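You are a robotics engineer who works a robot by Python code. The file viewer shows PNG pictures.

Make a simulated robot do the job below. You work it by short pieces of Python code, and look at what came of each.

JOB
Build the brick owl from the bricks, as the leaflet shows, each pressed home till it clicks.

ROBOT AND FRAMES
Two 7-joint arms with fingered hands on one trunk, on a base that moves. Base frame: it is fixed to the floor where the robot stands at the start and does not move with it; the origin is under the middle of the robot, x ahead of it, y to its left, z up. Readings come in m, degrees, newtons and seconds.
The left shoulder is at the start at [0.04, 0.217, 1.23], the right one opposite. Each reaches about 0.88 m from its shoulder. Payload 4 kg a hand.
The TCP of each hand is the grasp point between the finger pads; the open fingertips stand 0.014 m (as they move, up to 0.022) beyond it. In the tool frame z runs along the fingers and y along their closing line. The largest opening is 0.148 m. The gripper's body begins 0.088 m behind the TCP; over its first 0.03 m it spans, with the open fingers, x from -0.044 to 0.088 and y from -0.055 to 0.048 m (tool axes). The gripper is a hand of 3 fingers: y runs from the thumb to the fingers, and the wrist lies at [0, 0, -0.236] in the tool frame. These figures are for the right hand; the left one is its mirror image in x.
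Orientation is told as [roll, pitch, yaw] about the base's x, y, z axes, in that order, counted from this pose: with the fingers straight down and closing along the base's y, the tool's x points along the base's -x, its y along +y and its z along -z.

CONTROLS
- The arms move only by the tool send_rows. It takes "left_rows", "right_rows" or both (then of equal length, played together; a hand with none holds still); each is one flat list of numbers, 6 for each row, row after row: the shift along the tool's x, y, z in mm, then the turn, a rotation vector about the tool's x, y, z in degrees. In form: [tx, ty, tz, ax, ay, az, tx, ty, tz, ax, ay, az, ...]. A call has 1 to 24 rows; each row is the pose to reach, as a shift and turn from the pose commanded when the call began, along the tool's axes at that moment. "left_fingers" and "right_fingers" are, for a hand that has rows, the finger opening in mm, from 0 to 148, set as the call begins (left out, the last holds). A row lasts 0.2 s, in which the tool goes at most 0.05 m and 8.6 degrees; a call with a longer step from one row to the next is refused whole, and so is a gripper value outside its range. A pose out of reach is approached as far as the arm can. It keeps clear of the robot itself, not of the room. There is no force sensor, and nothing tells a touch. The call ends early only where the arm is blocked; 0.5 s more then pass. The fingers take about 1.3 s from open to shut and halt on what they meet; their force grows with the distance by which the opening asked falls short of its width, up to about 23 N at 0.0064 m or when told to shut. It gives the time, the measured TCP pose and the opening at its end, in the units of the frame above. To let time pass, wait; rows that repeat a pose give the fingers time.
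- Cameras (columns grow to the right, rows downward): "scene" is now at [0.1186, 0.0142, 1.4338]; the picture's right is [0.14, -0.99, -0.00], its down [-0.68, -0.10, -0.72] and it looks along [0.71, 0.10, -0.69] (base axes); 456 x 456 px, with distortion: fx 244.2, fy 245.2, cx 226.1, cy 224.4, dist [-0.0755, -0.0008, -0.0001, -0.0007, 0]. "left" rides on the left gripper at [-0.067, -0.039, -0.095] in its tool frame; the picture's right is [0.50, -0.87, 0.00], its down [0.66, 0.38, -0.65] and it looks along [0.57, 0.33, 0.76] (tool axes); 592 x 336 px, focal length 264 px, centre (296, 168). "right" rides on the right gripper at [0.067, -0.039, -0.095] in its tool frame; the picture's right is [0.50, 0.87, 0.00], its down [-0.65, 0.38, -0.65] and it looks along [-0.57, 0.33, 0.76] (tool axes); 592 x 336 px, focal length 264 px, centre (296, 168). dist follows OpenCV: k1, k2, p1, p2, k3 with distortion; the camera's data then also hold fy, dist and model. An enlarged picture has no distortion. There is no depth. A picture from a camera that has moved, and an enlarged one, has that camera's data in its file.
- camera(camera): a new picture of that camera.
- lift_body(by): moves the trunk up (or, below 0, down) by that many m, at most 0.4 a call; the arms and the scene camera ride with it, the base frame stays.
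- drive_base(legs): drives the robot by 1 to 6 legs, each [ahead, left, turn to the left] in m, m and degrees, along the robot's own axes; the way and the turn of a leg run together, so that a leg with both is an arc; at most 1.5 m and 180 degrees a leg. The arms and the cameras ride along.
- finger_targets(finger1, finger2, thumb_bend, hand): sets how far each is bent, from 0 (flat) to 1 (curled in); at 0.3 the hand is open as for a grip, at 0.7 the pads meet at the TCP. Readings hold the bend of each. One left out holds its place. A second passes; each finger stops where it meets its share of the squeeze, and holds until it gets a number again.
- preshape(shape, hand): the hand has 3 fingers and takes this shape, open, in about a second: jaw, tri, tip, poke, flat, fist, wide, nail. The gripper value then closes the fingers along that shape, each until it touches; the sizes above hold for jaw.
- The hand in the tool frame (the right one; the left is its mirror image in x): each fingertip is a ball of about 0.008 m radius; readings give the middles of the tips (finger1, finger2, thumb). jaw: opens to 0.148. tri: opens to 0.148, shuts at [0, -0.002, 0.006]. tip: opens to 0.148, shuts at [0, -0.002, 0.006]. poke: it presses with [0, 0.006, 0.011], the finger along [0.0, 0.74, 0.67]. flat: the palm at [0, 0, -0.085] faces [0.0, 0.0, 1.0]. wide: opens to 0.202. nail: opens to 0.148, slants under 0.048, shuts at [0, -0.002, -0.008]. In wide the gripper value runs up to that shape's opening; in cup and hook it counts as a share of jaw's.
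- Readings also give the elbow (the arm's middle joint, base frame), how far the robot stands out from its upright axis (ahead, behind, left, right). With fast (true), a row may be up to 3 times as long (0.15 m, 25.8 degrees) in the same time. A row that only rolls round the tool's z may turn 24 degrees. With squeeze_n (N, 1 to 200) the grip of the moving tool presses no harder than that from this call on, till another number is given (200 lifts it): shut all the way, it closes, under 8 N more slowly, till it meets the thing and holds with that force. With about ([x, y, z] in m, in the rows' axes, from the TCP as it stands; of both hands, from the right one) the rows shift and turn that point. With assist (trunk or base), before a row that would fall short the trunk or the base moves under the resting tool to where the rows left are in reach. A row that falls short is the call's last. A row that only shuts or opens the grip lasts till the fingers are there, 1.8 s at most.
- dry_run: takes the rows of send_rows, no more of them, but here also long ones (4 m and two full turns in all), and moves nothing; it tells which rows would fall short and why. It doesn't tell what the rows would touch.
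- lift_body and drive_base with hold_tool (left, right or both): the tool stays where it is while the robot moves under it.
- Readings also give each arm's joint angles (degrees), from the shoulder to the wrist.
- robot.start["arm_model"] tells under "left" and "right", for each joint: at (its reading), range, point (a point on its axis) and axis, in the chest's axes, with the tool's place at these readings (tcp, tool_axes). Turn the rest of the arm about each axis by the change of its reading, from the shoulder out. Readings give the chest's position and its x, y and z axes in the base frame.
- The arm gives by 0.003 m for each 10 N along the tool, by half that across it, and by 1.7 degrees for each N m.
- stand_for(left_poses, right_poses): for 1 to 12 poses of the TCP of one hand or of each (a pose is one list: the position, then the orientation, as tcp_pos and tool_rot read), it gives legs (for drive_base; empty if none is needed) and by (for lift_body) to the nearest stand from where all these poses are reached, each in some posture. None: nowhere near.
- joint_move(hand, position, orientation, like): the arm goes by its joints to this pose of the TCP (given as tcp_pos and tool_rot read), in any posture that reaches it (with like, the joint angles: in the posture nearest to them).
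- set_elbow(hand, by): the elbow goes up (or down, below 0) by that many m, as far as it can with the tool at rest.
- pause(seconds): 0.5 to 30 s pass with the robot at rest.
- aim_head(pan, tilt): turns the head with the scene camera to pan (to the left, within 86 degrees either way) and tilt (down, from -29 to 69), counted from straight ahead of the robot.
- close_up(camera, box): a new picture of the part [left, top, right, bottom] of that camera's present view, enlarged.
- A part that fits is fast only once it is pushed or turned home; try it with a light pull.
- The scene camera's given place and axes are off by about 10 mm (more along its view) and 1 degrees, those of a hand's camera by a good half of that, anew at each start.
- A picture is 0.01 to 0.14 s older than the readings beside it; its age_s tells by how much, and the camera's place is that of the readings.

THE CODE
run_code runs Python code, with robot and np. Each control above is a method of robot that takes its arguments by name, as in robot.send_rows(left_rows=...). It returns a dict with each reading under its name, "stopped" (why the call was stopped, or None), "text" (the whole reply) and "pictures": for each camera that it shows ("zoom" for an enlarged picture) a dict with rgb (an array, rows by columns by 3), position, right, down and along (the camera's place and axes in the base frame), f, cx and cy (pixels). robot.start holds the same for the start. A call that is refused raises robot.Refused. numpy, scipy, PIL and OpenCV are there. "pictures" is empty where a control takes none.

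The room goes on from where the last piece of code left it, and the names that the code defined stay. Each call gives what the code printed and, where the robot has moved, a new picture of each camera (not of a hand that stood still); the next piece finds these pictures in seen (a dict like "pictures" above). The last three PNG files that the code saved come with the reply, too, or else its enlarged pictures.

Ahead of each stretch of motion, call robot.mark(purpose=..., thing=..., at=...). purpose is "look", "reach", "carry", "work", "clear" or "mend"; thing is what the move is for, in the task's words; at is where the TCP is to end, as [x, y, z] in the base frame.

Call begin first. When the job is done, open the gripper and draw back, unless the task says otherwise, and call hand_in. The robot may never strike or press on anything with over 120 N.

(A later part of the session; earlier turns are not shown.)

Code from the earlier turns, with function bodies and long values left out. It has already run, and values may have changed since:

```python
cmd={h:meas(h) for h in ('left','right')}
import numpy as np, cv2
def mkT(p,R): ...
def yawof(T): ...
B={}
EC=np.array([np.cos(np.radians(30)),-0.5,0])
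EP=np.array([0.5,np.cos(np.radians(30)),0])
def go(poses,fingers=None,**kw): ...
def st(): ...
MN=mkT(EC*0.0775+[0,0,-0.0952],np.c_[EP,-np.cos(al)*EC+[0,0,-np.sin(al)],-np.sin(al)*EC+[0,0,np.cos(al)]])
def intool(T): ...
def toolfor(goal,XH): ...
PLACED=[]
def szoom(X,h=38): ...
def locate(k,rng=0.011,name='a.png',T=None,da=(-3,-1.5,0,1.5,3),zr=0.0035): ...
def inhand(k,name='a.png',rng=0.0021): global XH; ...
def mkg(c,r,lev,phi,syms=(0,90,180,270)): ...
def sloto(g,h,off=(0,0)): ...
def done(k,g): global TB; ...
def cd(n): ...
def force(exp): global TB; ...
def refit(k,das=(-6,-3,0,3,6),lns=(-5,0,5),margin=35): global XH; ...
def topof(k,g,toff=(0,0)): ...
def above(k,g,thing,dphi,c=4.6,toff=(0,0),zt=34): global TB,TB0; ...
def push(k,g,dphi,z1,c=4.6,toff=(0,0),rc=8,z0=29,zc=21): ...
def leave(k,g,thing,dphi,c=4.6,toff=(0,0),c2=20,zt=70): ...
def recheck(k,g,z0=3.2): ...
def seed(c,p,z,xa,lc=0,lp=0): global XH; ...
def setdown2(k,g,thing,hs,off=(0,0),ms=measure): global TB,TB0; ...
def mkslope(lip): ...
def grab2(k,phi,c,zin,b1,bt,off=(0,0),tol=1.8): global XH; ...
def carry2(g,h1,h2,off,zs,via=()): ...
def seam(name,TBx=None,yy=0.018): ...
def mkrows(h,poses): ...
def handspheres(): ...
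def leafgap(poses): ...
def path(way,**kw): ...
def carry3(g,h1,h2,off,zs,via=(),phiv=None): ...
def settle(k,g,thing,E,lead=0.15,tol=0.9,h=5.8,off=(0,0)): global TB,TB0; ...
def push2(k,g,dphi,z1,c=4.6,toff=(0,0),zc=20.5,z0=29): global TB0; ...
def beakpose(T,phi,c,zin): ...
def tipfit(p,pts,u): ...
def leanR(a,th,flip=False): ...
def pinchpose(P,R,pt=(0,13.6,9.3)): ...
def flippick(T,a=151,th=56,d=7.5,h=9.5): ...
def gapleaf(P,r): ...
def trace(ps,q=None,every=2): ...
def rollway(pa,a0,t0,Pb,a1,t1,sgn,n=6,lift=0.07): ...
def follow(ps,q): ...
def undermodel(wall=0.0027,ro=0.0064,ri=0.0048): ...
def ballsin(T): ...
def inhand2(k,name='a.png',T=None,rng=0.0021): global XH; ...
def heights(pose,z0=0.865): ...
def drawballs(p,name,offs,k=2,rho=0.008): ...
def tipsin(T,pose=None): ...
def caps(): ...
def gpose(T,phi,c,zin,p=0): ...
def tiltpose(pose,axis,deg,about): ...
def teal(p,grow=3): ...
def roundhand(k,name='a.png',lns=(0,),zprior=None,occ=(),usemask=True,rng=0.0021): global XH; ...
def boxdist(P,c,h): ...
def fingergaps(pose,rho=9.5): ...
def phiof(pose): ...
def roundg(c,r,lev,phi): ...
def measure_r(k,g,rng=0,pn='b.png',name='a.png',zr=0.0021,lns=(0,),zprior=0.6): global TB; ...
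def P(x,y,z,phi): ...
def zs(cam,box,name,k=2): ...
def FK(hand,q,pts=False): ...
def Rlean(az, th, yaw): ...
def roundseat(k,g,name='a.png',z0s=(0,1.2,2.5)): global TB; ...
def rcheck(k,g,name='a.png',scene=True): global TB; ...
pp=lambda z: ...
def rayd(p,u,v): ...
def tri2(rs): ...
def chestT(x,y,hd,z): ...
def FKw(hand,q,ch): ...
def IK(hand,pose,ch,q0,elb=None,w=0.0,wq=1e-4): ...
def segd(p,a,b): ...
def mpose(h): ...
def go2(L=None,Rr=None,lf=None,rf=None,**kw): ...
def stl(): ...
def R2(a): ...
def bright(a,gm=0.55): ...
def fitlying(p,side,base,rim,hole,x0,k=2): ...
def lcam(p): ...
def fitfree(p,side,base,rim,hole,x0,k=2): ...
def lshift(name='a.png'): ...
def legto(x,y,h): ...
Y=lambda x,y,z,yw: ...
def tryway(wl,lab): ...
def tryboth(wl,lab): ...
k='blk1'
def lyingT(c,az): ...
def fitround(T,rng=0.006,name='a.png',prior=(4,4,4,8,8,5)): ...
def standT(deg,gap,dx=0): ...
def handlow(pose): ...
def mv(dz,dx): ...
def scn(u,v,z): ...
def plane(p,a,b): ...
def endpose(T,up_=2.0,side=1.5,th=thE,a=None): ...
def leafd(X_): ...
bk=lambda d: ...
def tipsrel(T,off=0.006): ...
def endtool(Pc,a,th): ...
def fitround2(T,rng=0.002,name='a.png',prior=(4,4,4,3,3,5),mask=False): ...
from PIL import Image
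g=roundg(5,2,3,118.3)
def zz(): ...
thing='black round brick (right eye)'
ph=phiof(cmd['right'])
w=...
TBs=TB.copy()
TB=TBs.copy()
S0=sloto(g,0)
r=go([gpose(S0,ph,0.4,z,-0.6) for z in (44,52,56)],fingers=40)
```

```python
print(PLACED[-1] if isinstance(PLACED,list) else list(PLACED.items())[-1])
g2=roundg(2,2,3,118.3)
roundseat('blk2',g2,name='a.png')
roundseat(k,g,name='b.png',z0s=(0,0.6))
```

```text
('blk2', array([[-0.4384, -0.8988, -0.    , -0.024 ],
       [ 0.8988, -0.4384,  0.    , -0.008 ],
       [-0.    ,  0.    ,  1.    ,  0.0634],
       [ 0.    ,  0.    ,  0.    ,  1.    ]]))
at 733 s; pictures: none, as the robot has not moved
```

```python
def eyefit(kk,gg,name):
    T=sloto(gg,0)
    rr=fitround(T,rng=0.0008,name=name,prior=(0.05,0.05,3,0.1,0.1,5))
    Tt=rr if isinstance(rr,np.ndarray) else rr[0]
    Pp=np.linalg.inv(TB)
    print(kk,'foot',np.round((Pp@Tt)[:3,3]*1000-(Pp@T)[:3,3]*1000,2),'axis',np.round(np.degrees((Pp@Tt)[:2,2]),1))
eyefit('blk2',g2,'a.png'); eyefit('blk1',g,'b.png')
```

```text
centre [693.3 332.6 929.2] axis az 74.3 el 89.9 0.247 132 0.08 [0.05 0.04 0.23 0.11 0.11]
blk2 foot [ 0.1   0.76 -1.59] axis [-0.  0.]
centre [679.2 287.1 931.3] axis az 95.9 el 89.9 0.261 103 0.101 [0.05 0.06 0.2  0.12 0.11]
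blk1 foot [-0.22  0.1   0.33] axis [ 0. -0.]
at 733 s; pictures: a.png, b.png
```

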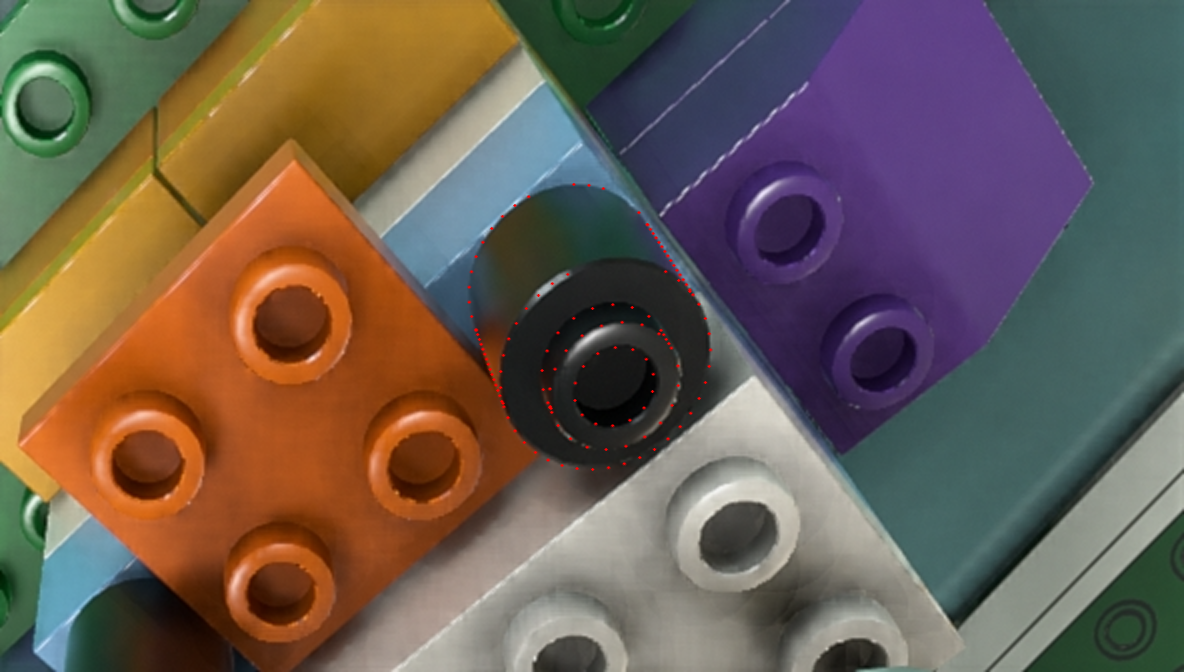

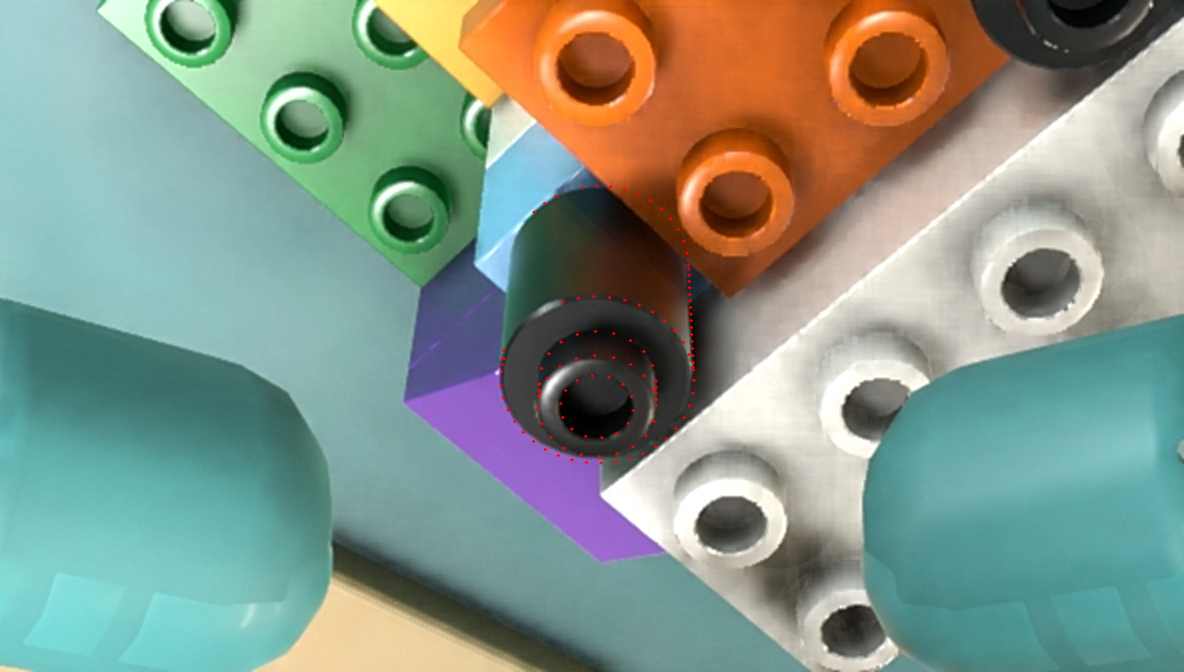

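```python
done(k,g)
k='b34'; thing='blue 4x3 plate'
print(B[k], yawof(B[k]), MN[k] if k in MN else None)
print(EC,EP)
phi=62.7
def u_of(phi): return np.array([np.cos(np.radians(phi-60)),np.sin(np.radians(phi-60)),0])
def bluepose(T,zin,sh=3.1,phi=None):
    ph_=yawof(T)+60 if phi is None else phi
    T2=T.copy(); T2[:3,3]=T[:3,3]+u_of(ph_)*sh/1000
    return gpose(T2,ph_,0,zin,0)
hov=bluepose(B[k],70)
mid=gpose(mkT([0.715,0.20,0.864],np.eye(3)),98,0,120)
ps,ok=path([mid,hov])
print(ok,[np.round(p[0],3) for p in ps],phiof(hov))
```

```text
[[ 0.9989 -0.047   0.      0.7819]
 [ 0.047   0.9989  0.      0.0624]
 [ 0.      0.      1.      0.8649]
 [ 0.      0.      0.      1.    ]] 2.6910571793307834 None
[ 0.866 -0.5    0.   ] [0.5   0.866 0.   ]
rows 10 leaflet gap 93
True [array([0.686, 0.273, 0.978]), array([0.695, 0.252, 0.98 ]), array([0.706, 0.224, 0.982]), array([0.717, 0.196, 0.982]), array([0.73 , 0.17 , 0.973]), array([0.744, 0.144, 0.964]), array([0.757, 0.118, 0.955]), array([0.77 , 0.092, 0.945]), array([0.779, 0.074, 0.939]), array([0.785, 0.063, 0.935])] 62.69105717933079
at 733 s; pictures: scene
```

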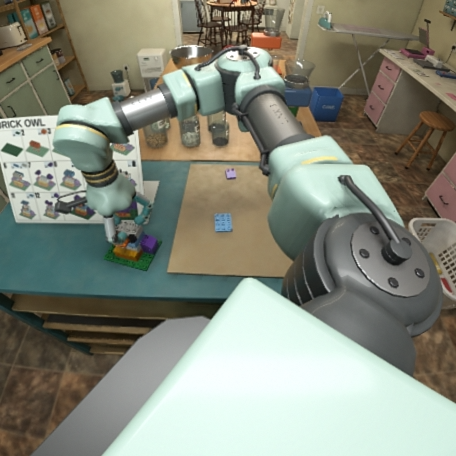

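```python
robot.mark(purpose='reach',thing=thing,at=list(np.round(bluepose(B[k],22)[0],3)))
r=go(ps,fingers=120)
r=robot.preshape(shape='jaw',hand='right')
T=locate(k,rng=0.008)
print(r['right_fingertips'],r['right_joint angles'])
```

```text
b34 [779.58  63.7  866.35] [0.   0.   2.79]
   {'n': 891, 'N': 961, 'med': 0.082, 'inl': 0.73, 'sd': array([0.03, 0.05, 0.11, 0.05]), 'score': 0.302}
[[0.0707, 0.0412, 0.0064], [-0.0706, 0.0405, 0.0064], [0.0002, -0.0801, 0.0051]] [91.1, 83.8, -102.3, 118.3, -124.2, 95.6, -64.3]
at 737 s; pictures: scene, right, a.png
```

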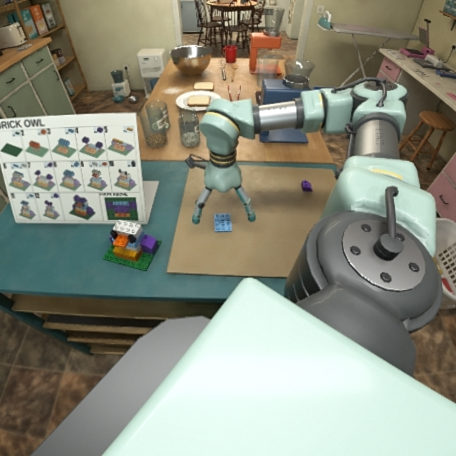

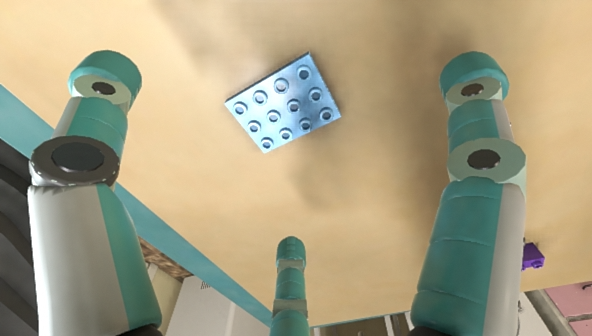

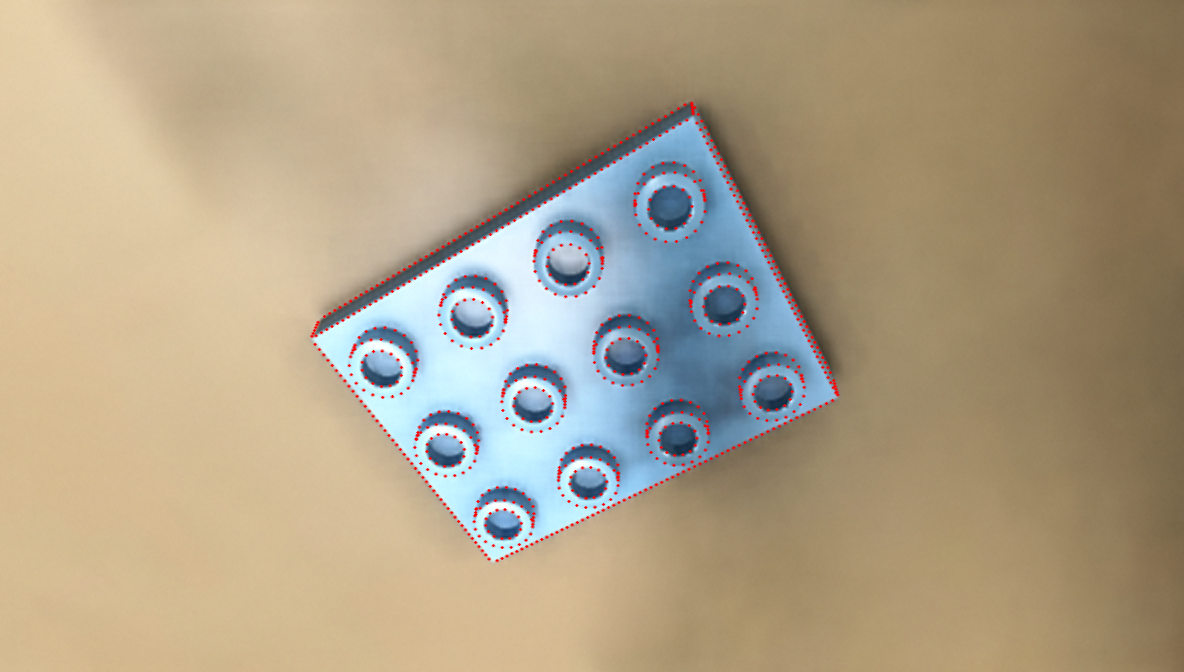

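```python
w=[bluepose(B[k],z) for z in (62,52,43,35,29,26,26)]
r=go(w,fingers=72)
st()
print(r['right_fingertips'])
T=locate(k,rng=0.004); XH=intool(B[k])
z=szoom([0.78,0.063,0.872],20); Image.fromarray(z['rgb']).resize((912,912),Image.BICUBIC).save('b.png')
```

```text
tcp [783.7  62.8 892.1] err [ 1.  -1.1 -0.3] roterr [ 0.31  0.08 -0.09] rot [-0.3, 0.1, -147.3] w 0.0707 bend [0.51, 0.51, 0.51]
 tips r [43.1 42.4 44. ] z [5.4 6.6 6.2] q [85.1, 81.9, -104.1, 116.7, -124.8, 86.9, -59.5] t 739.1
[[0.0372, 0.0218, 0.0054], [-0.0367, 0.0212, 0.0066], [-0.0004, -0.044, 0.0062]]
b34 [779.5   62.69 866.39] [0.   0.   2.85]
   {'n': 896, 'N': 943, 'med': 0.085, 'inl': 0.75, 'sd': array([0.03, 0.05, 0.09, 0.05]), 'score': 0.281}
  in hand: c -2.48 p -2.29 z 25.97 | lean c 0.00 p 0.00 | x-axis 59.93
at 739 s; pictures: scene, right, a.png, b.png
```

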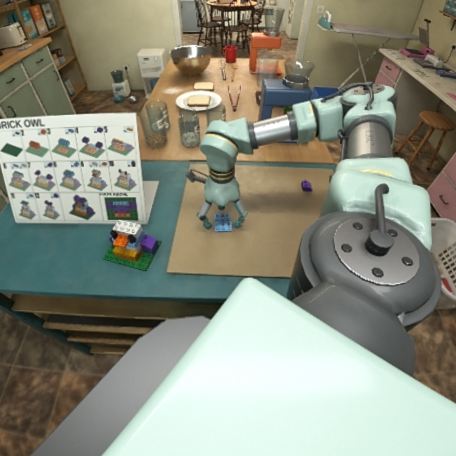

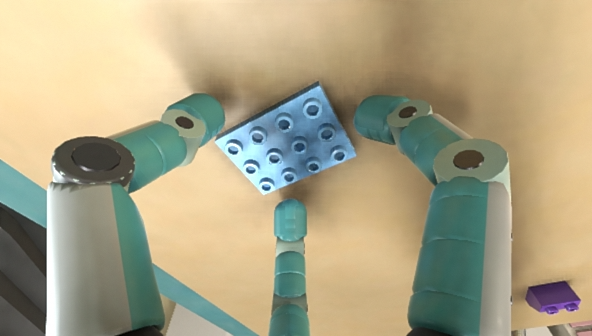

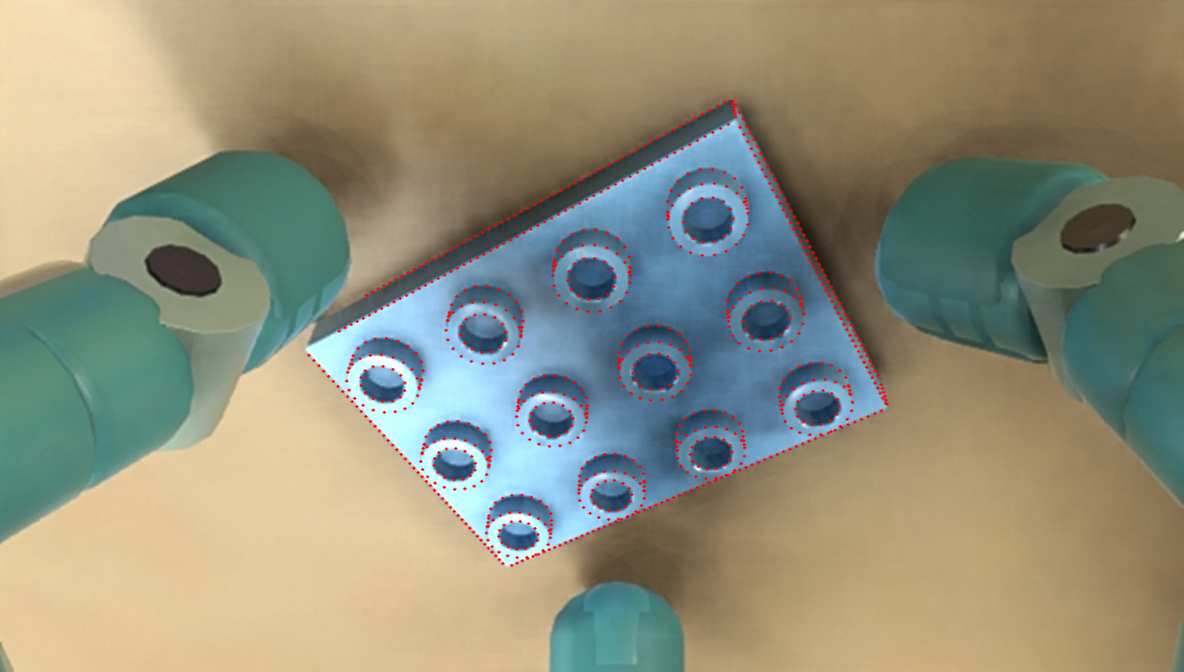

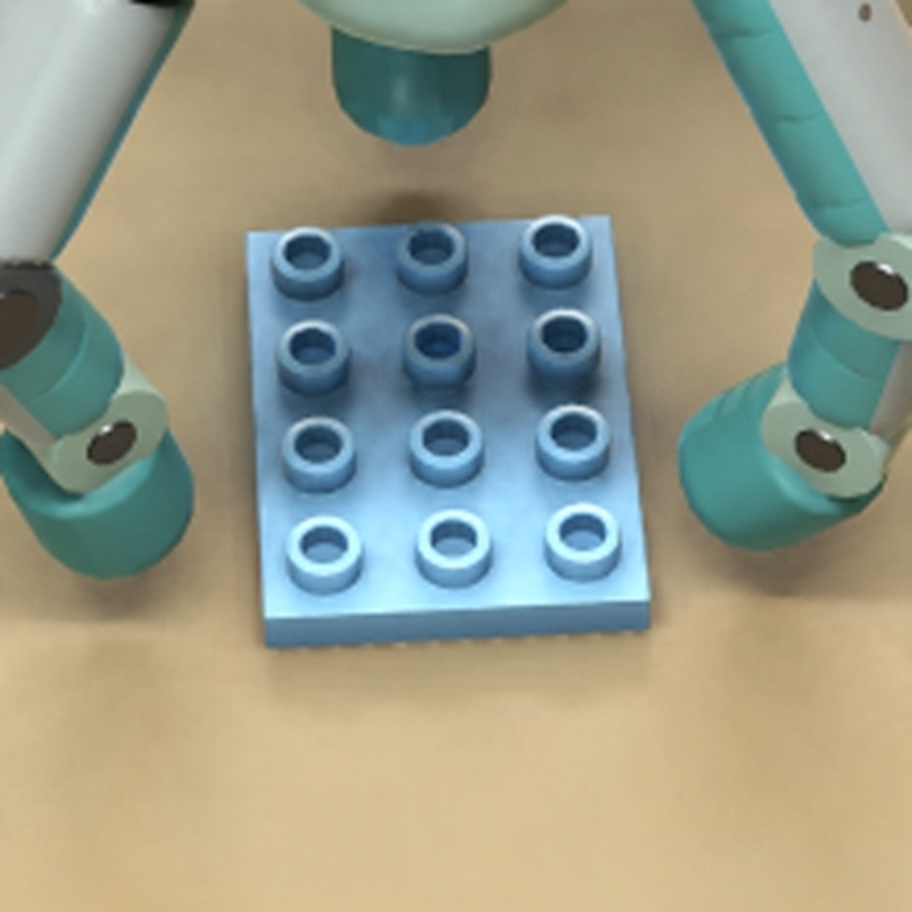

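```python
w=[bluepose(B[k],z) for z in (23.6,21.8,21.8)]
r=go(w,fingers=66)
st()
T=locate(k,rng=0.003); XH=intool(B[k])
z=szoom([0.78,0.063,0.872],20); Image.fromarray(z['rgb']).resize((912,912),Image.BICUBIC).save('b.png')
```

```text
tcp [782.8  62.3 888.6] err [ 0.2 -0.5  0.4] roterr [ 0.31  0.08 -0.15] rot [-0.3, 0.1, -147.3] w 0.0658 bend [0.52, 0.52, 0.52]
 tips r [41.2 40.1 41.2] z [6.3 5.6 5.8] q [84.5, 81.9, -104.3, 116.7, -124.9, 86.1, -59.0] t 740.0
b34 [780.01  62.53 866.35] [0. 0. 3.]
   {'n': 896, 'N': 929, 'med': 0.081, 'inl': 0.78, 'sd': array([0.03, 0.05, 0.08, 0.05]), 'score': 0.279}
  in hand: c -1.46 p -2.16 z 21.84 | lean c 0.00 p 0.00 | x-axis 59.86
at 740 s; pictures: scene, right, a.png, b.png
```

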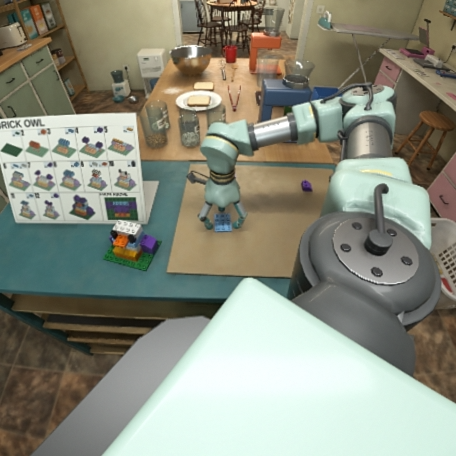

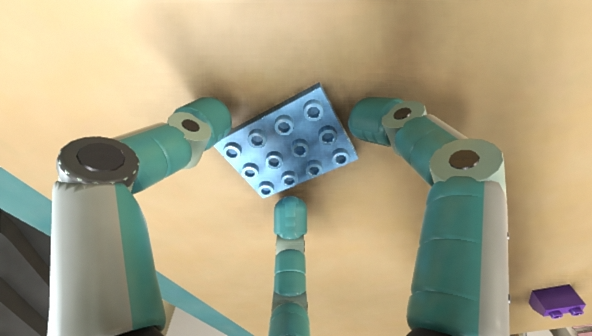

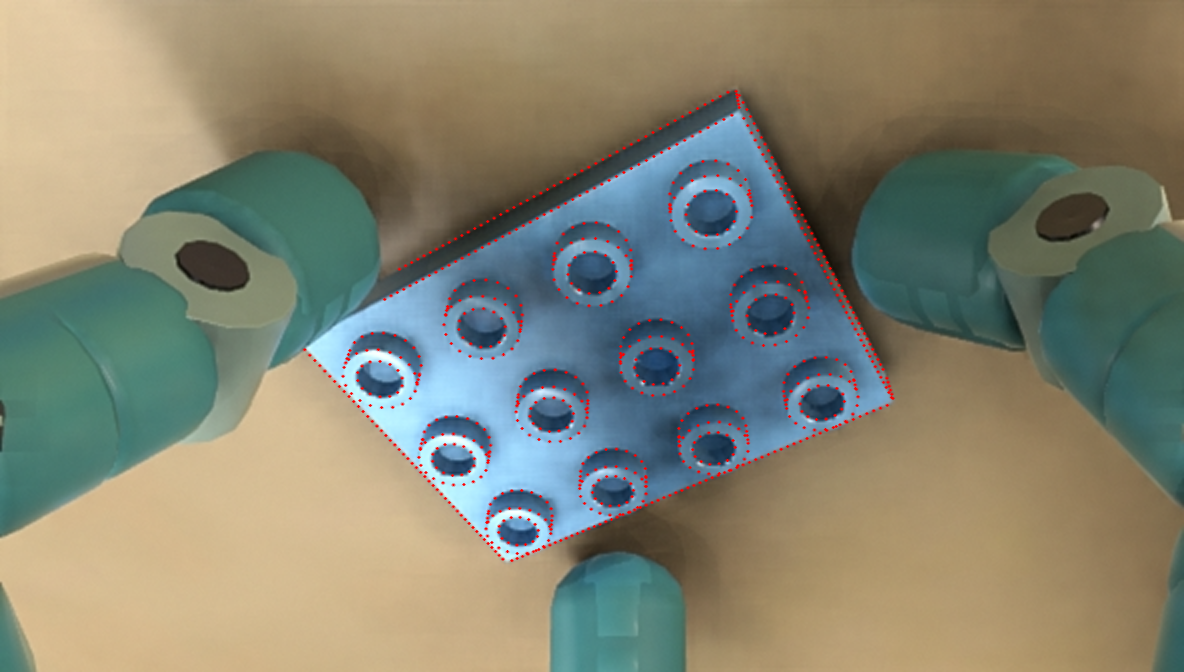

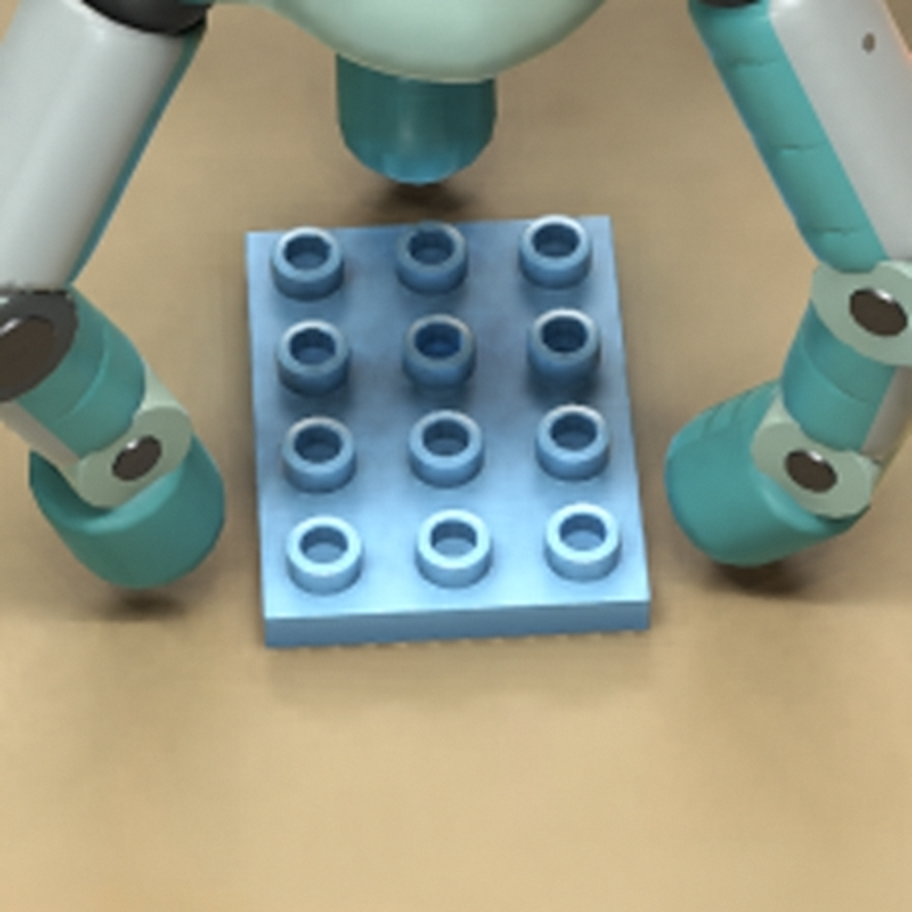

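```python
r=go([bluepose(B[k],z) for z in (20.4,19.0)])
st()
Bs=B[k].copy()
T=locate(k,rng=0.003); XH=intool(B[k])
z=szoom([0.78,0.063,0.872],20); Image.fromarray(z['rgb']).resize((912,912),Image.BICUBIC).save('b.png')
```

```text
tcp [782.9  62.2 886.3] err [-0.2 -0.5  1. ] roterr [0.17 0.11 0.1 ] rot [-0.2, 0.0, -146.9] w 0.0659 bend [0.52, 0.52, 0.52]
 tips r [41.8 40.1 41.2] z [6.8 5.6 5.8] q [84.1, 81.8, -104.4, 116.3, -124.9, 85.6, -59.4] t 741.0
b34 [779.93  62.91 866.22] [0.   0.   2.74]
   {'n': 893, 'N': 927, 'med': 0.086, 'inl': 0.76, 'sd': array([0.03, 0.05, 0.08, 0.05]), 'score': 0.28}
  in hand: c -1.25 p -2.93 z 19.13 | lean c 0.00 p 0.00 | x-axis 60.26
at 741 s; pictures: scene, a.png, b.png
```

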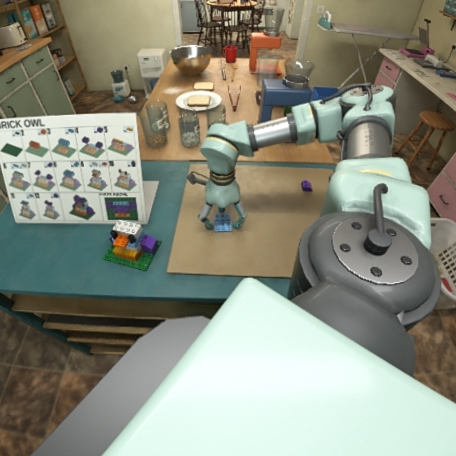

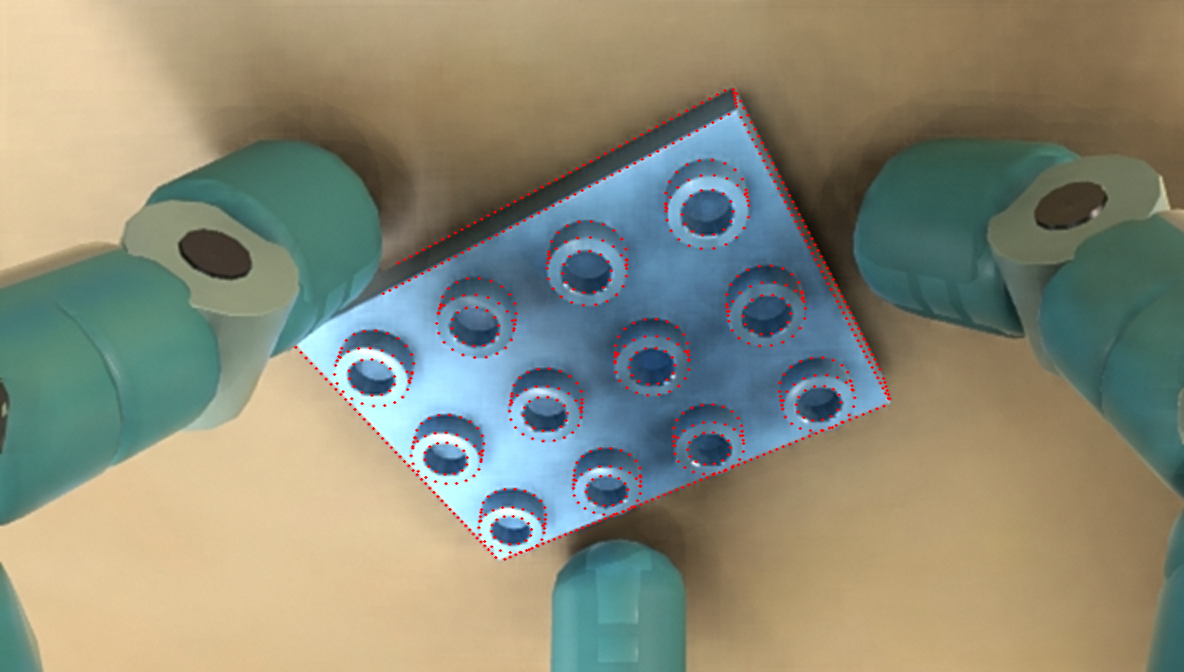

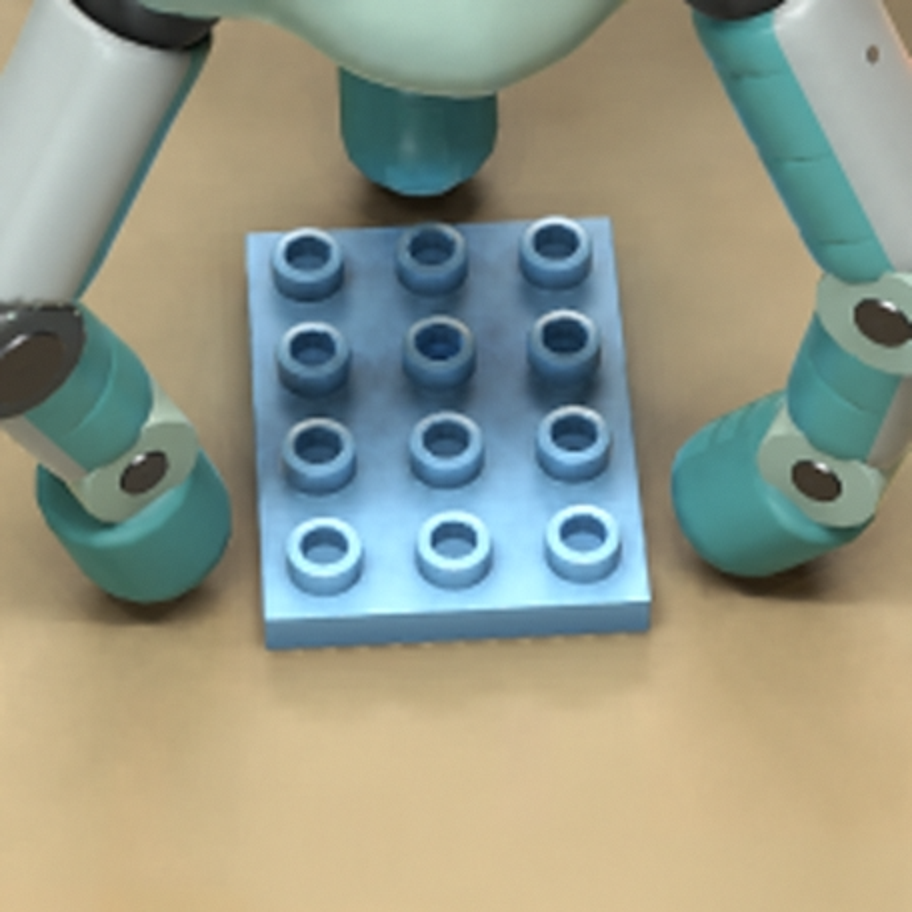

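```python
pc,Rc=cmd['right']
r=go([(pc-np.array([0,0,0.0016]),Rc)])
st()
T=locate(k,rng=0.003); XH=intool(B[k])
z=szoom([0.78,0.063,0.872],20); Image.fromarray(z['rgb']).resize((912,912),Image.BICUBIC).save('b.png')
```

```text
tcp [784.1  61.9 885.5] err [ 1.  -0.8  1.8] roterr [ 0.14 -0.03  0.1 ] rot [-0.1, 0.1, -146.9] w 0.066 bend [0.52, 0.52, 0.52]
 tips r [40.4 41.1 41.2] z [5.5 6.5 5.8] q [84.0, 81.7, -104.4, 116.2, -125.0, 85.4, -59.4] t 741.6
b34 [779.45  62.97 865.5 ] [0.   0.   2.69]
   {'n': 891, 'N': 925, 'med': 0.085, 'inl': 0.74, 'sd': array([0.03, 0.05, 0.08, 0.06]), 'score': 0.276}
  in hand: c -1.41 p -3.38 z 18.25 | lean c 0.00 p 0.00 | x-axis 60.31
at 742 s; pictures: scene, a.png, b.png
```

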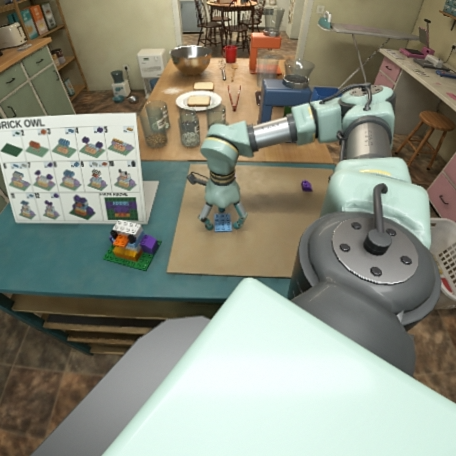

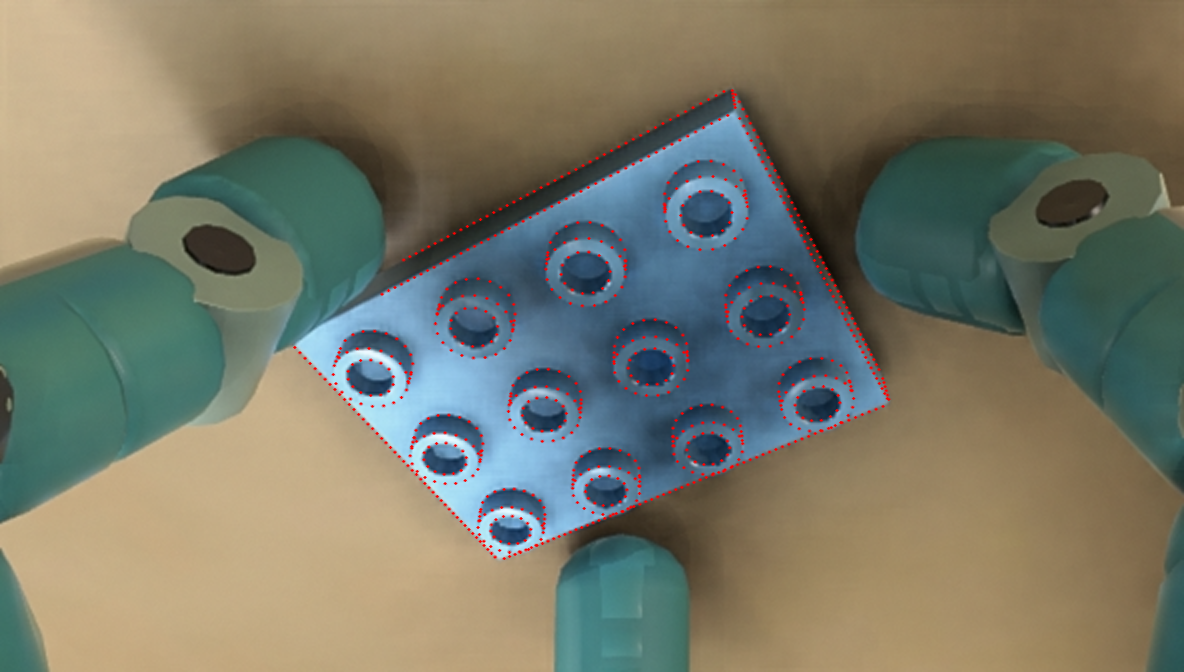

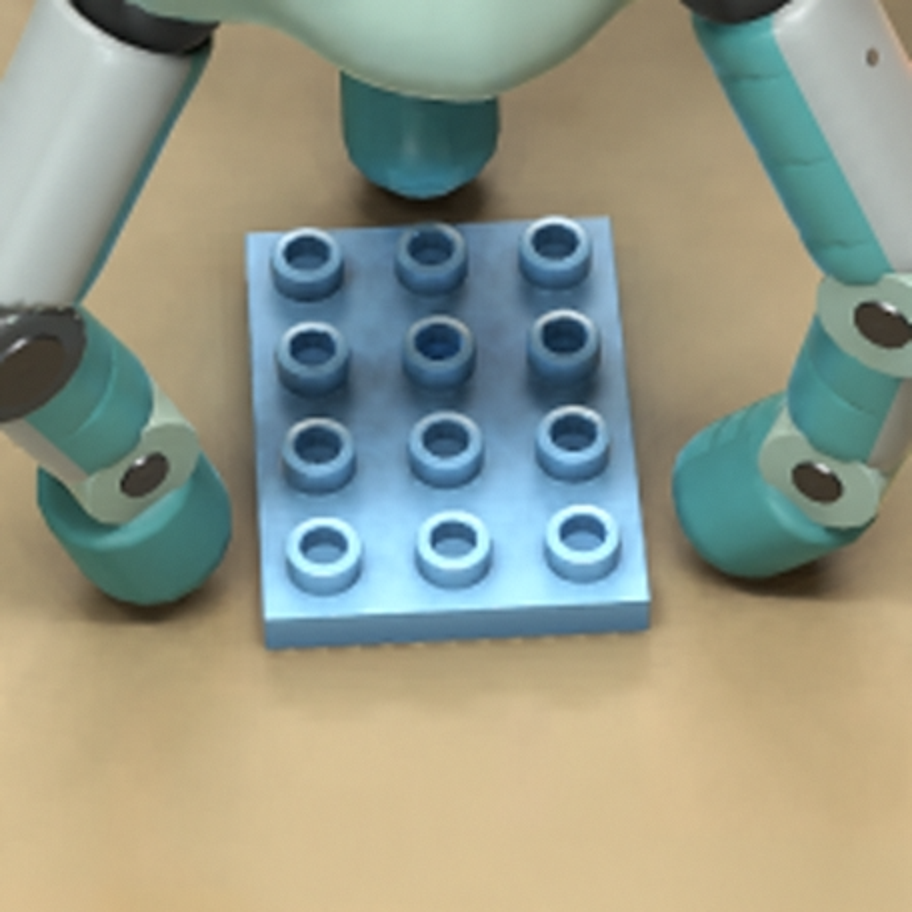

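```python
pc,Rc=cmd['right']
pu=(pc+np.array([0,0,0.0013]),Rc)
r=go([pu]*5,fingers=53.5,squeeze_n=5)
st()
T=locate(k,rng=0.003); XH=intool(B[k])
z=szoom([0.78,0.063,0.872],20); Image.fromarray(z['rgb']).resize((912,912),Image.BICUBIC).save('b.png')
```

```text
tcp [784.   62.5 886.6] err [ 0.9 -0.2  1.6] roterr [0.22 0.03 0.2 ] rot [-0.2, 0.1, -146.8] w 0.0492 bend [0.57, 0.57, 0.57]
 tips r [32.2 32.9 31.6] z [5.2 4.2 6.7] q [84.2, 81.8, -104.2, 116.4, -124.9, 85.8, -59.6] t 743.3
b34 [779.25  62.44 864.58] [0.   0.   2.78]
   {'n': 716, 'N': 744, 'med': 0.089, 'inl': 0.75, 'sd': array([0.04, 0.07, 0.1 , 0.06]), 'score': 0.277}
  in hand: c -1.98 p -3.32 z 20.47 | lean c 0.00 p 0.00 | x-axis 60.22
at 743 s; pictures: scene, right, a.png, b.png
```

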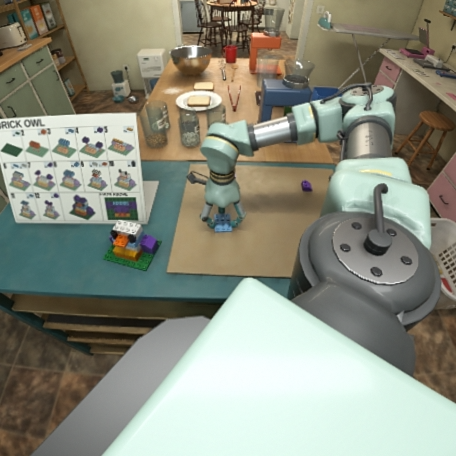

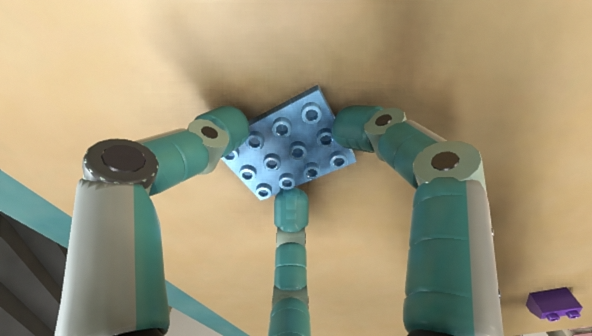

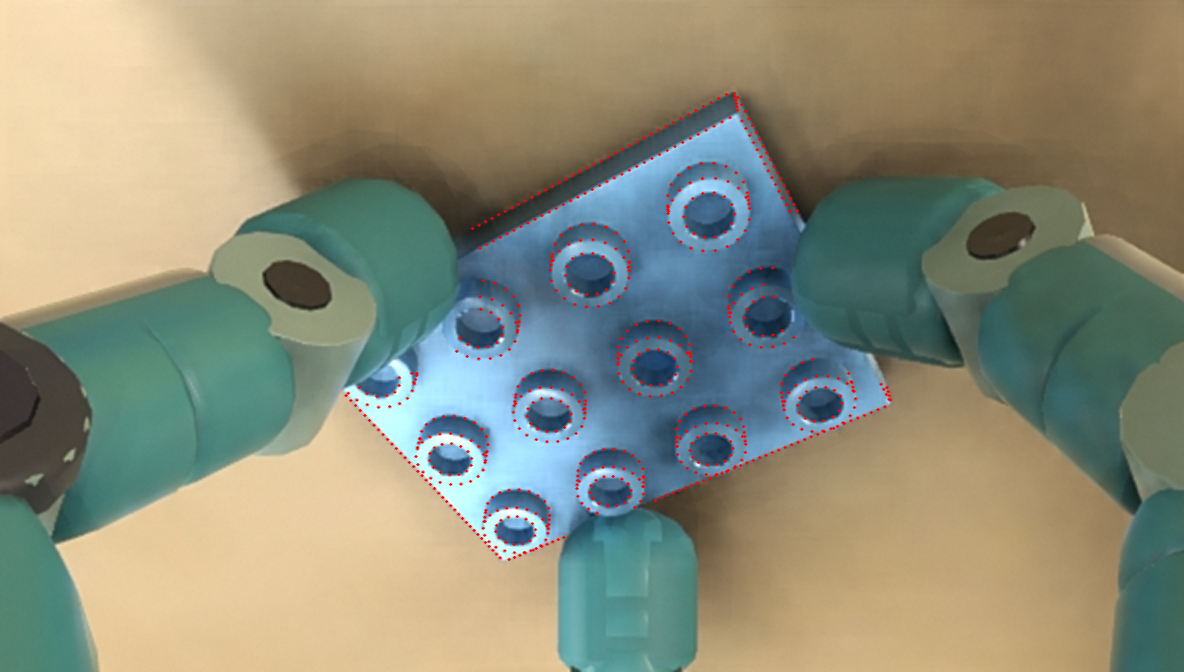

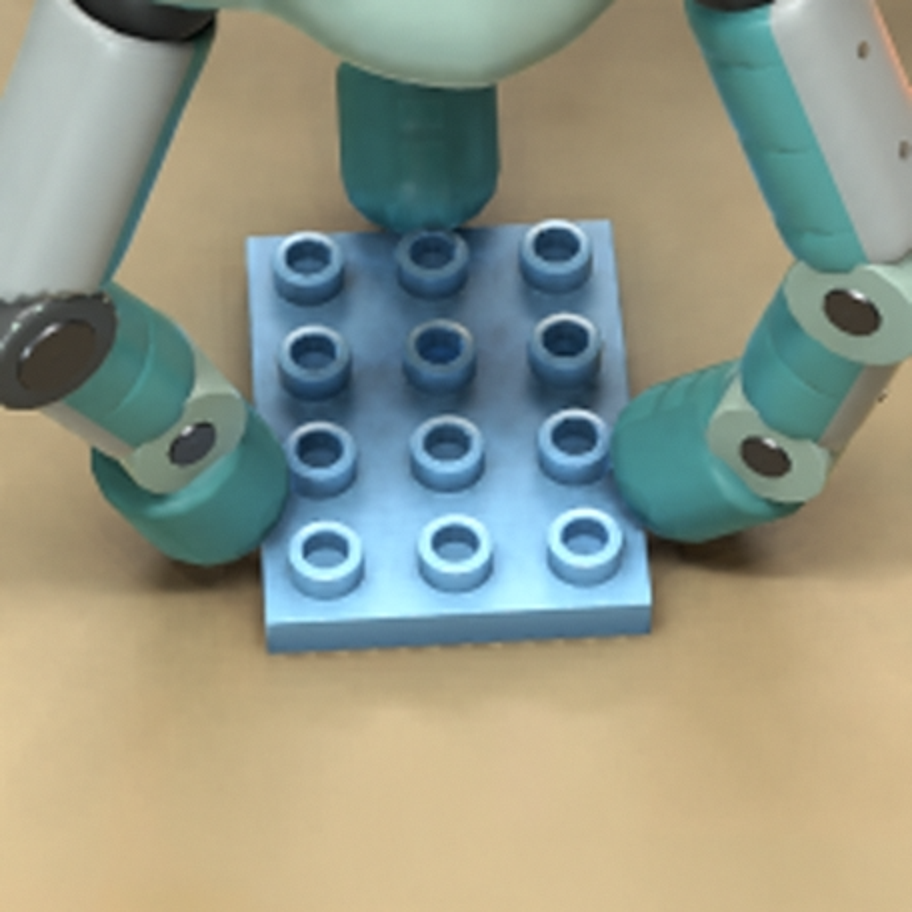

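```python
g=mkg(3.5,3,4,133.6,(0,180))
print(g)
robot.mark(purpose='carry',thing=thing,at=list(np.round(toolfor(sloto(g,3.5),XH)[0],3)))
pc,Rc=cmd['right']
r=go([(pc+np.array([0,0,d]),Rc) for d in (0.002,0.0045,0.008)])
st()
res=inhand(k,rng=0.004)
z=szoom([0.78,0.063,0.872],20); Image.fromarray(z['rgb']).resize((912,912),Image.BICUBIC).save('b.png')
```

```text
(3.5, 3, 4, 180)
tcp [783.5  62.3 892. ] err [ 0.4 -0.4 -1. ] roterr [0.17 0.11 0.1 ] rot [-0.2, 0.0, -146.9] w 0.0543 bend [0.56, 0.56, 0.55]
 tips r [35.1 34.6 35.4] z [5.  5.7 5.8] q [84.9, 82.1, -103.8, 116.7, -124.8, 87.2, -60.2] t 744.3
b34 {'n': 787, 'N': 813, 'med': 0.074, 'inl': 0.79, 'sd': array([0.05, 0.09, 0.13, 0.14, 0.13, 0.07])}
  in hand: c -1.90 p -3.36 z 26.36 | lean c -0.21 p -0.19 | x-axis 60.19
at 744 s; pictures: scene, right, a.png, b.png
```

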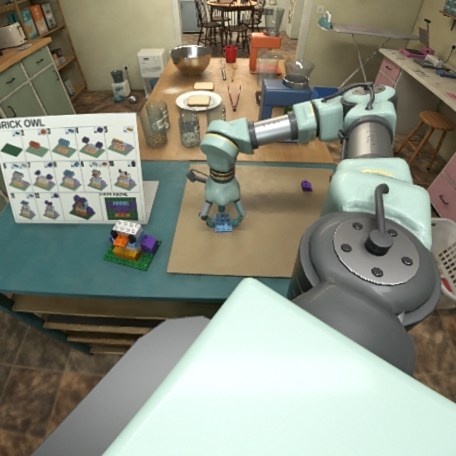

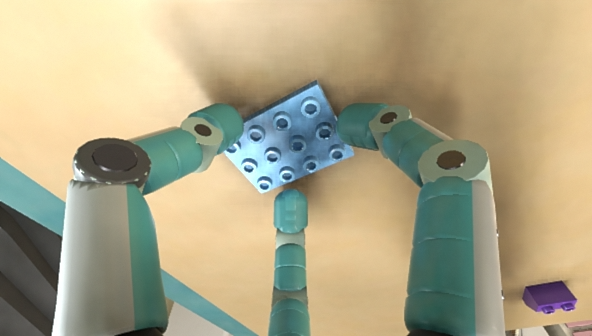

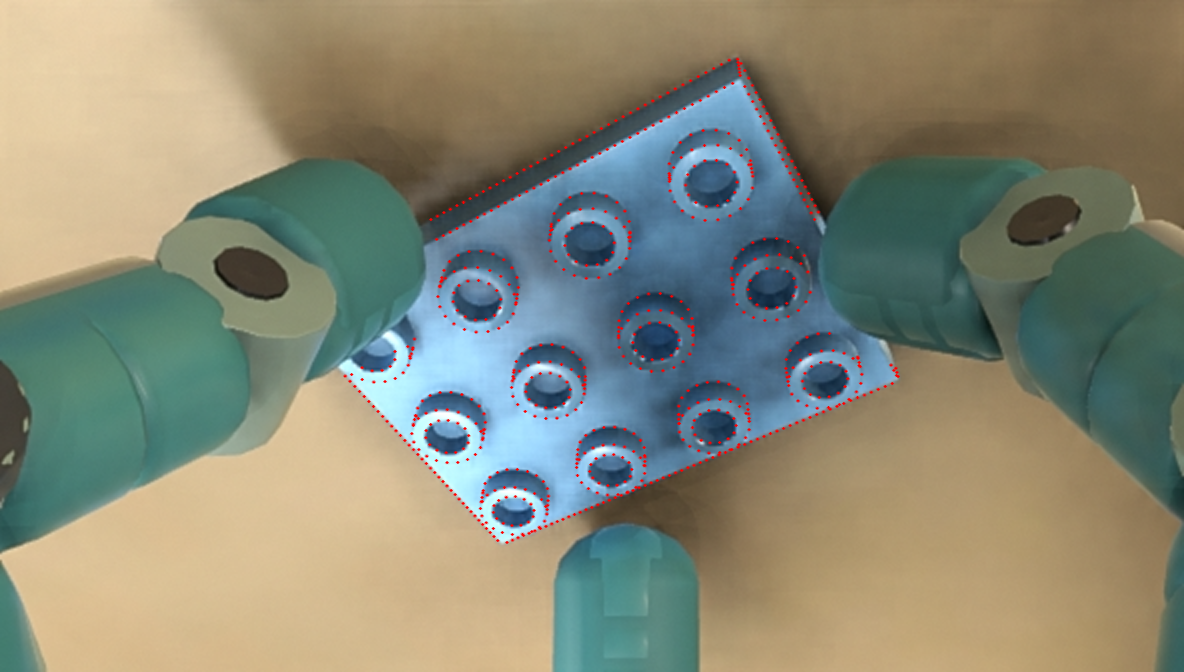

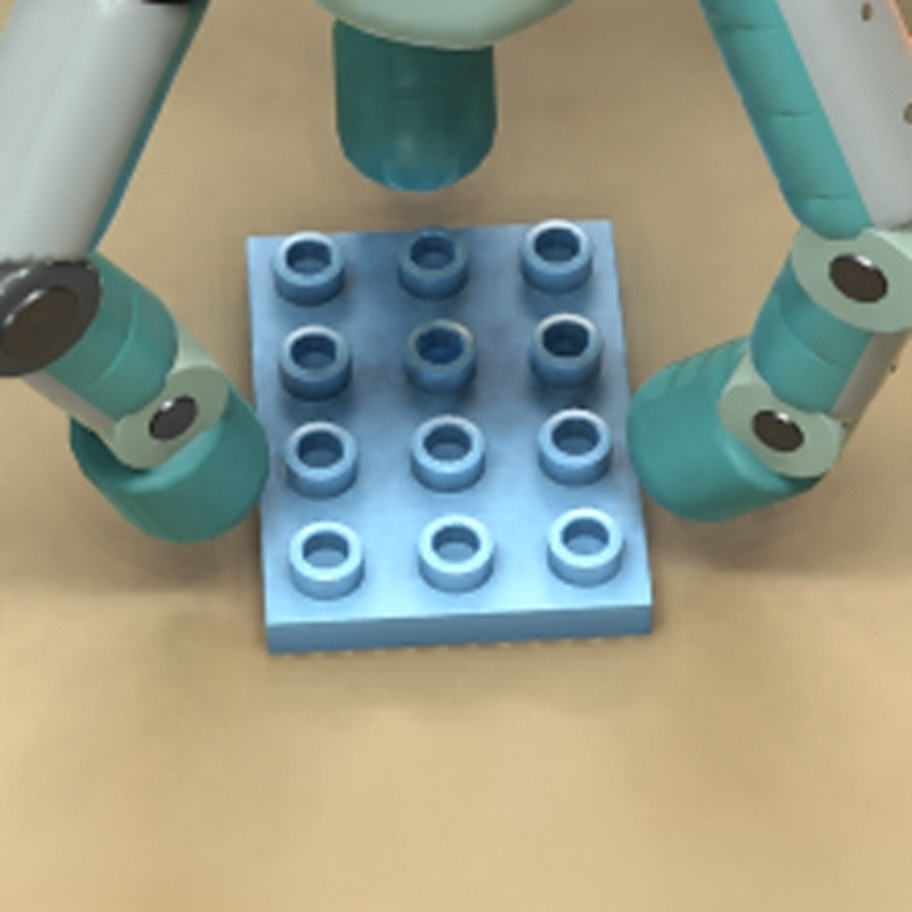

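```python
robot.mark(purpose='mend',thing=thing,at=list(np.round(bluepose(B[k],19.5)[0],3)))
B[k][2,3]=0.8663
pc,Rc=cmd['right']
r=go([(pc,Rc),(pc,Rc)]+[bluepose(B[k],z,sh=3.3) for z in (23.5,21,19.3,19.3)],fingers=65)
st()
T=locate(k,rng=0.003); XH=intool(B[k])
```

```text
tcp [783.3  62.2 885.7] err [ 0.8 -0.4  0.1] roterr [ 0.2   0.25 -0.18] rot [-0.3, -0.1, -147.4] w 0.0652 bend [0.53, 0.53, 0.52]
 tips r [40.1 40.9 39.4] z [4.7 5.6 5.7] q [83.8, 81.7, -104.0, 116.5, -125.0, 85.9, -58.9] t 745.9
b34 [779.6   62.35 866.12] [0.   0.   3.03]
   {'n': 884, 'N': 916, 'med': 0.086, 'inl': 0.74, 'sd': array([0.03, 0.06, 0.09, 0.06]), 'score': 0.28}
  in hand: c -1.57 p -2.50 z 19.48 | lean c 0.00 p 0.00 | x-axis 59.74
at 746 s; pictures: scene, right, a.png
```

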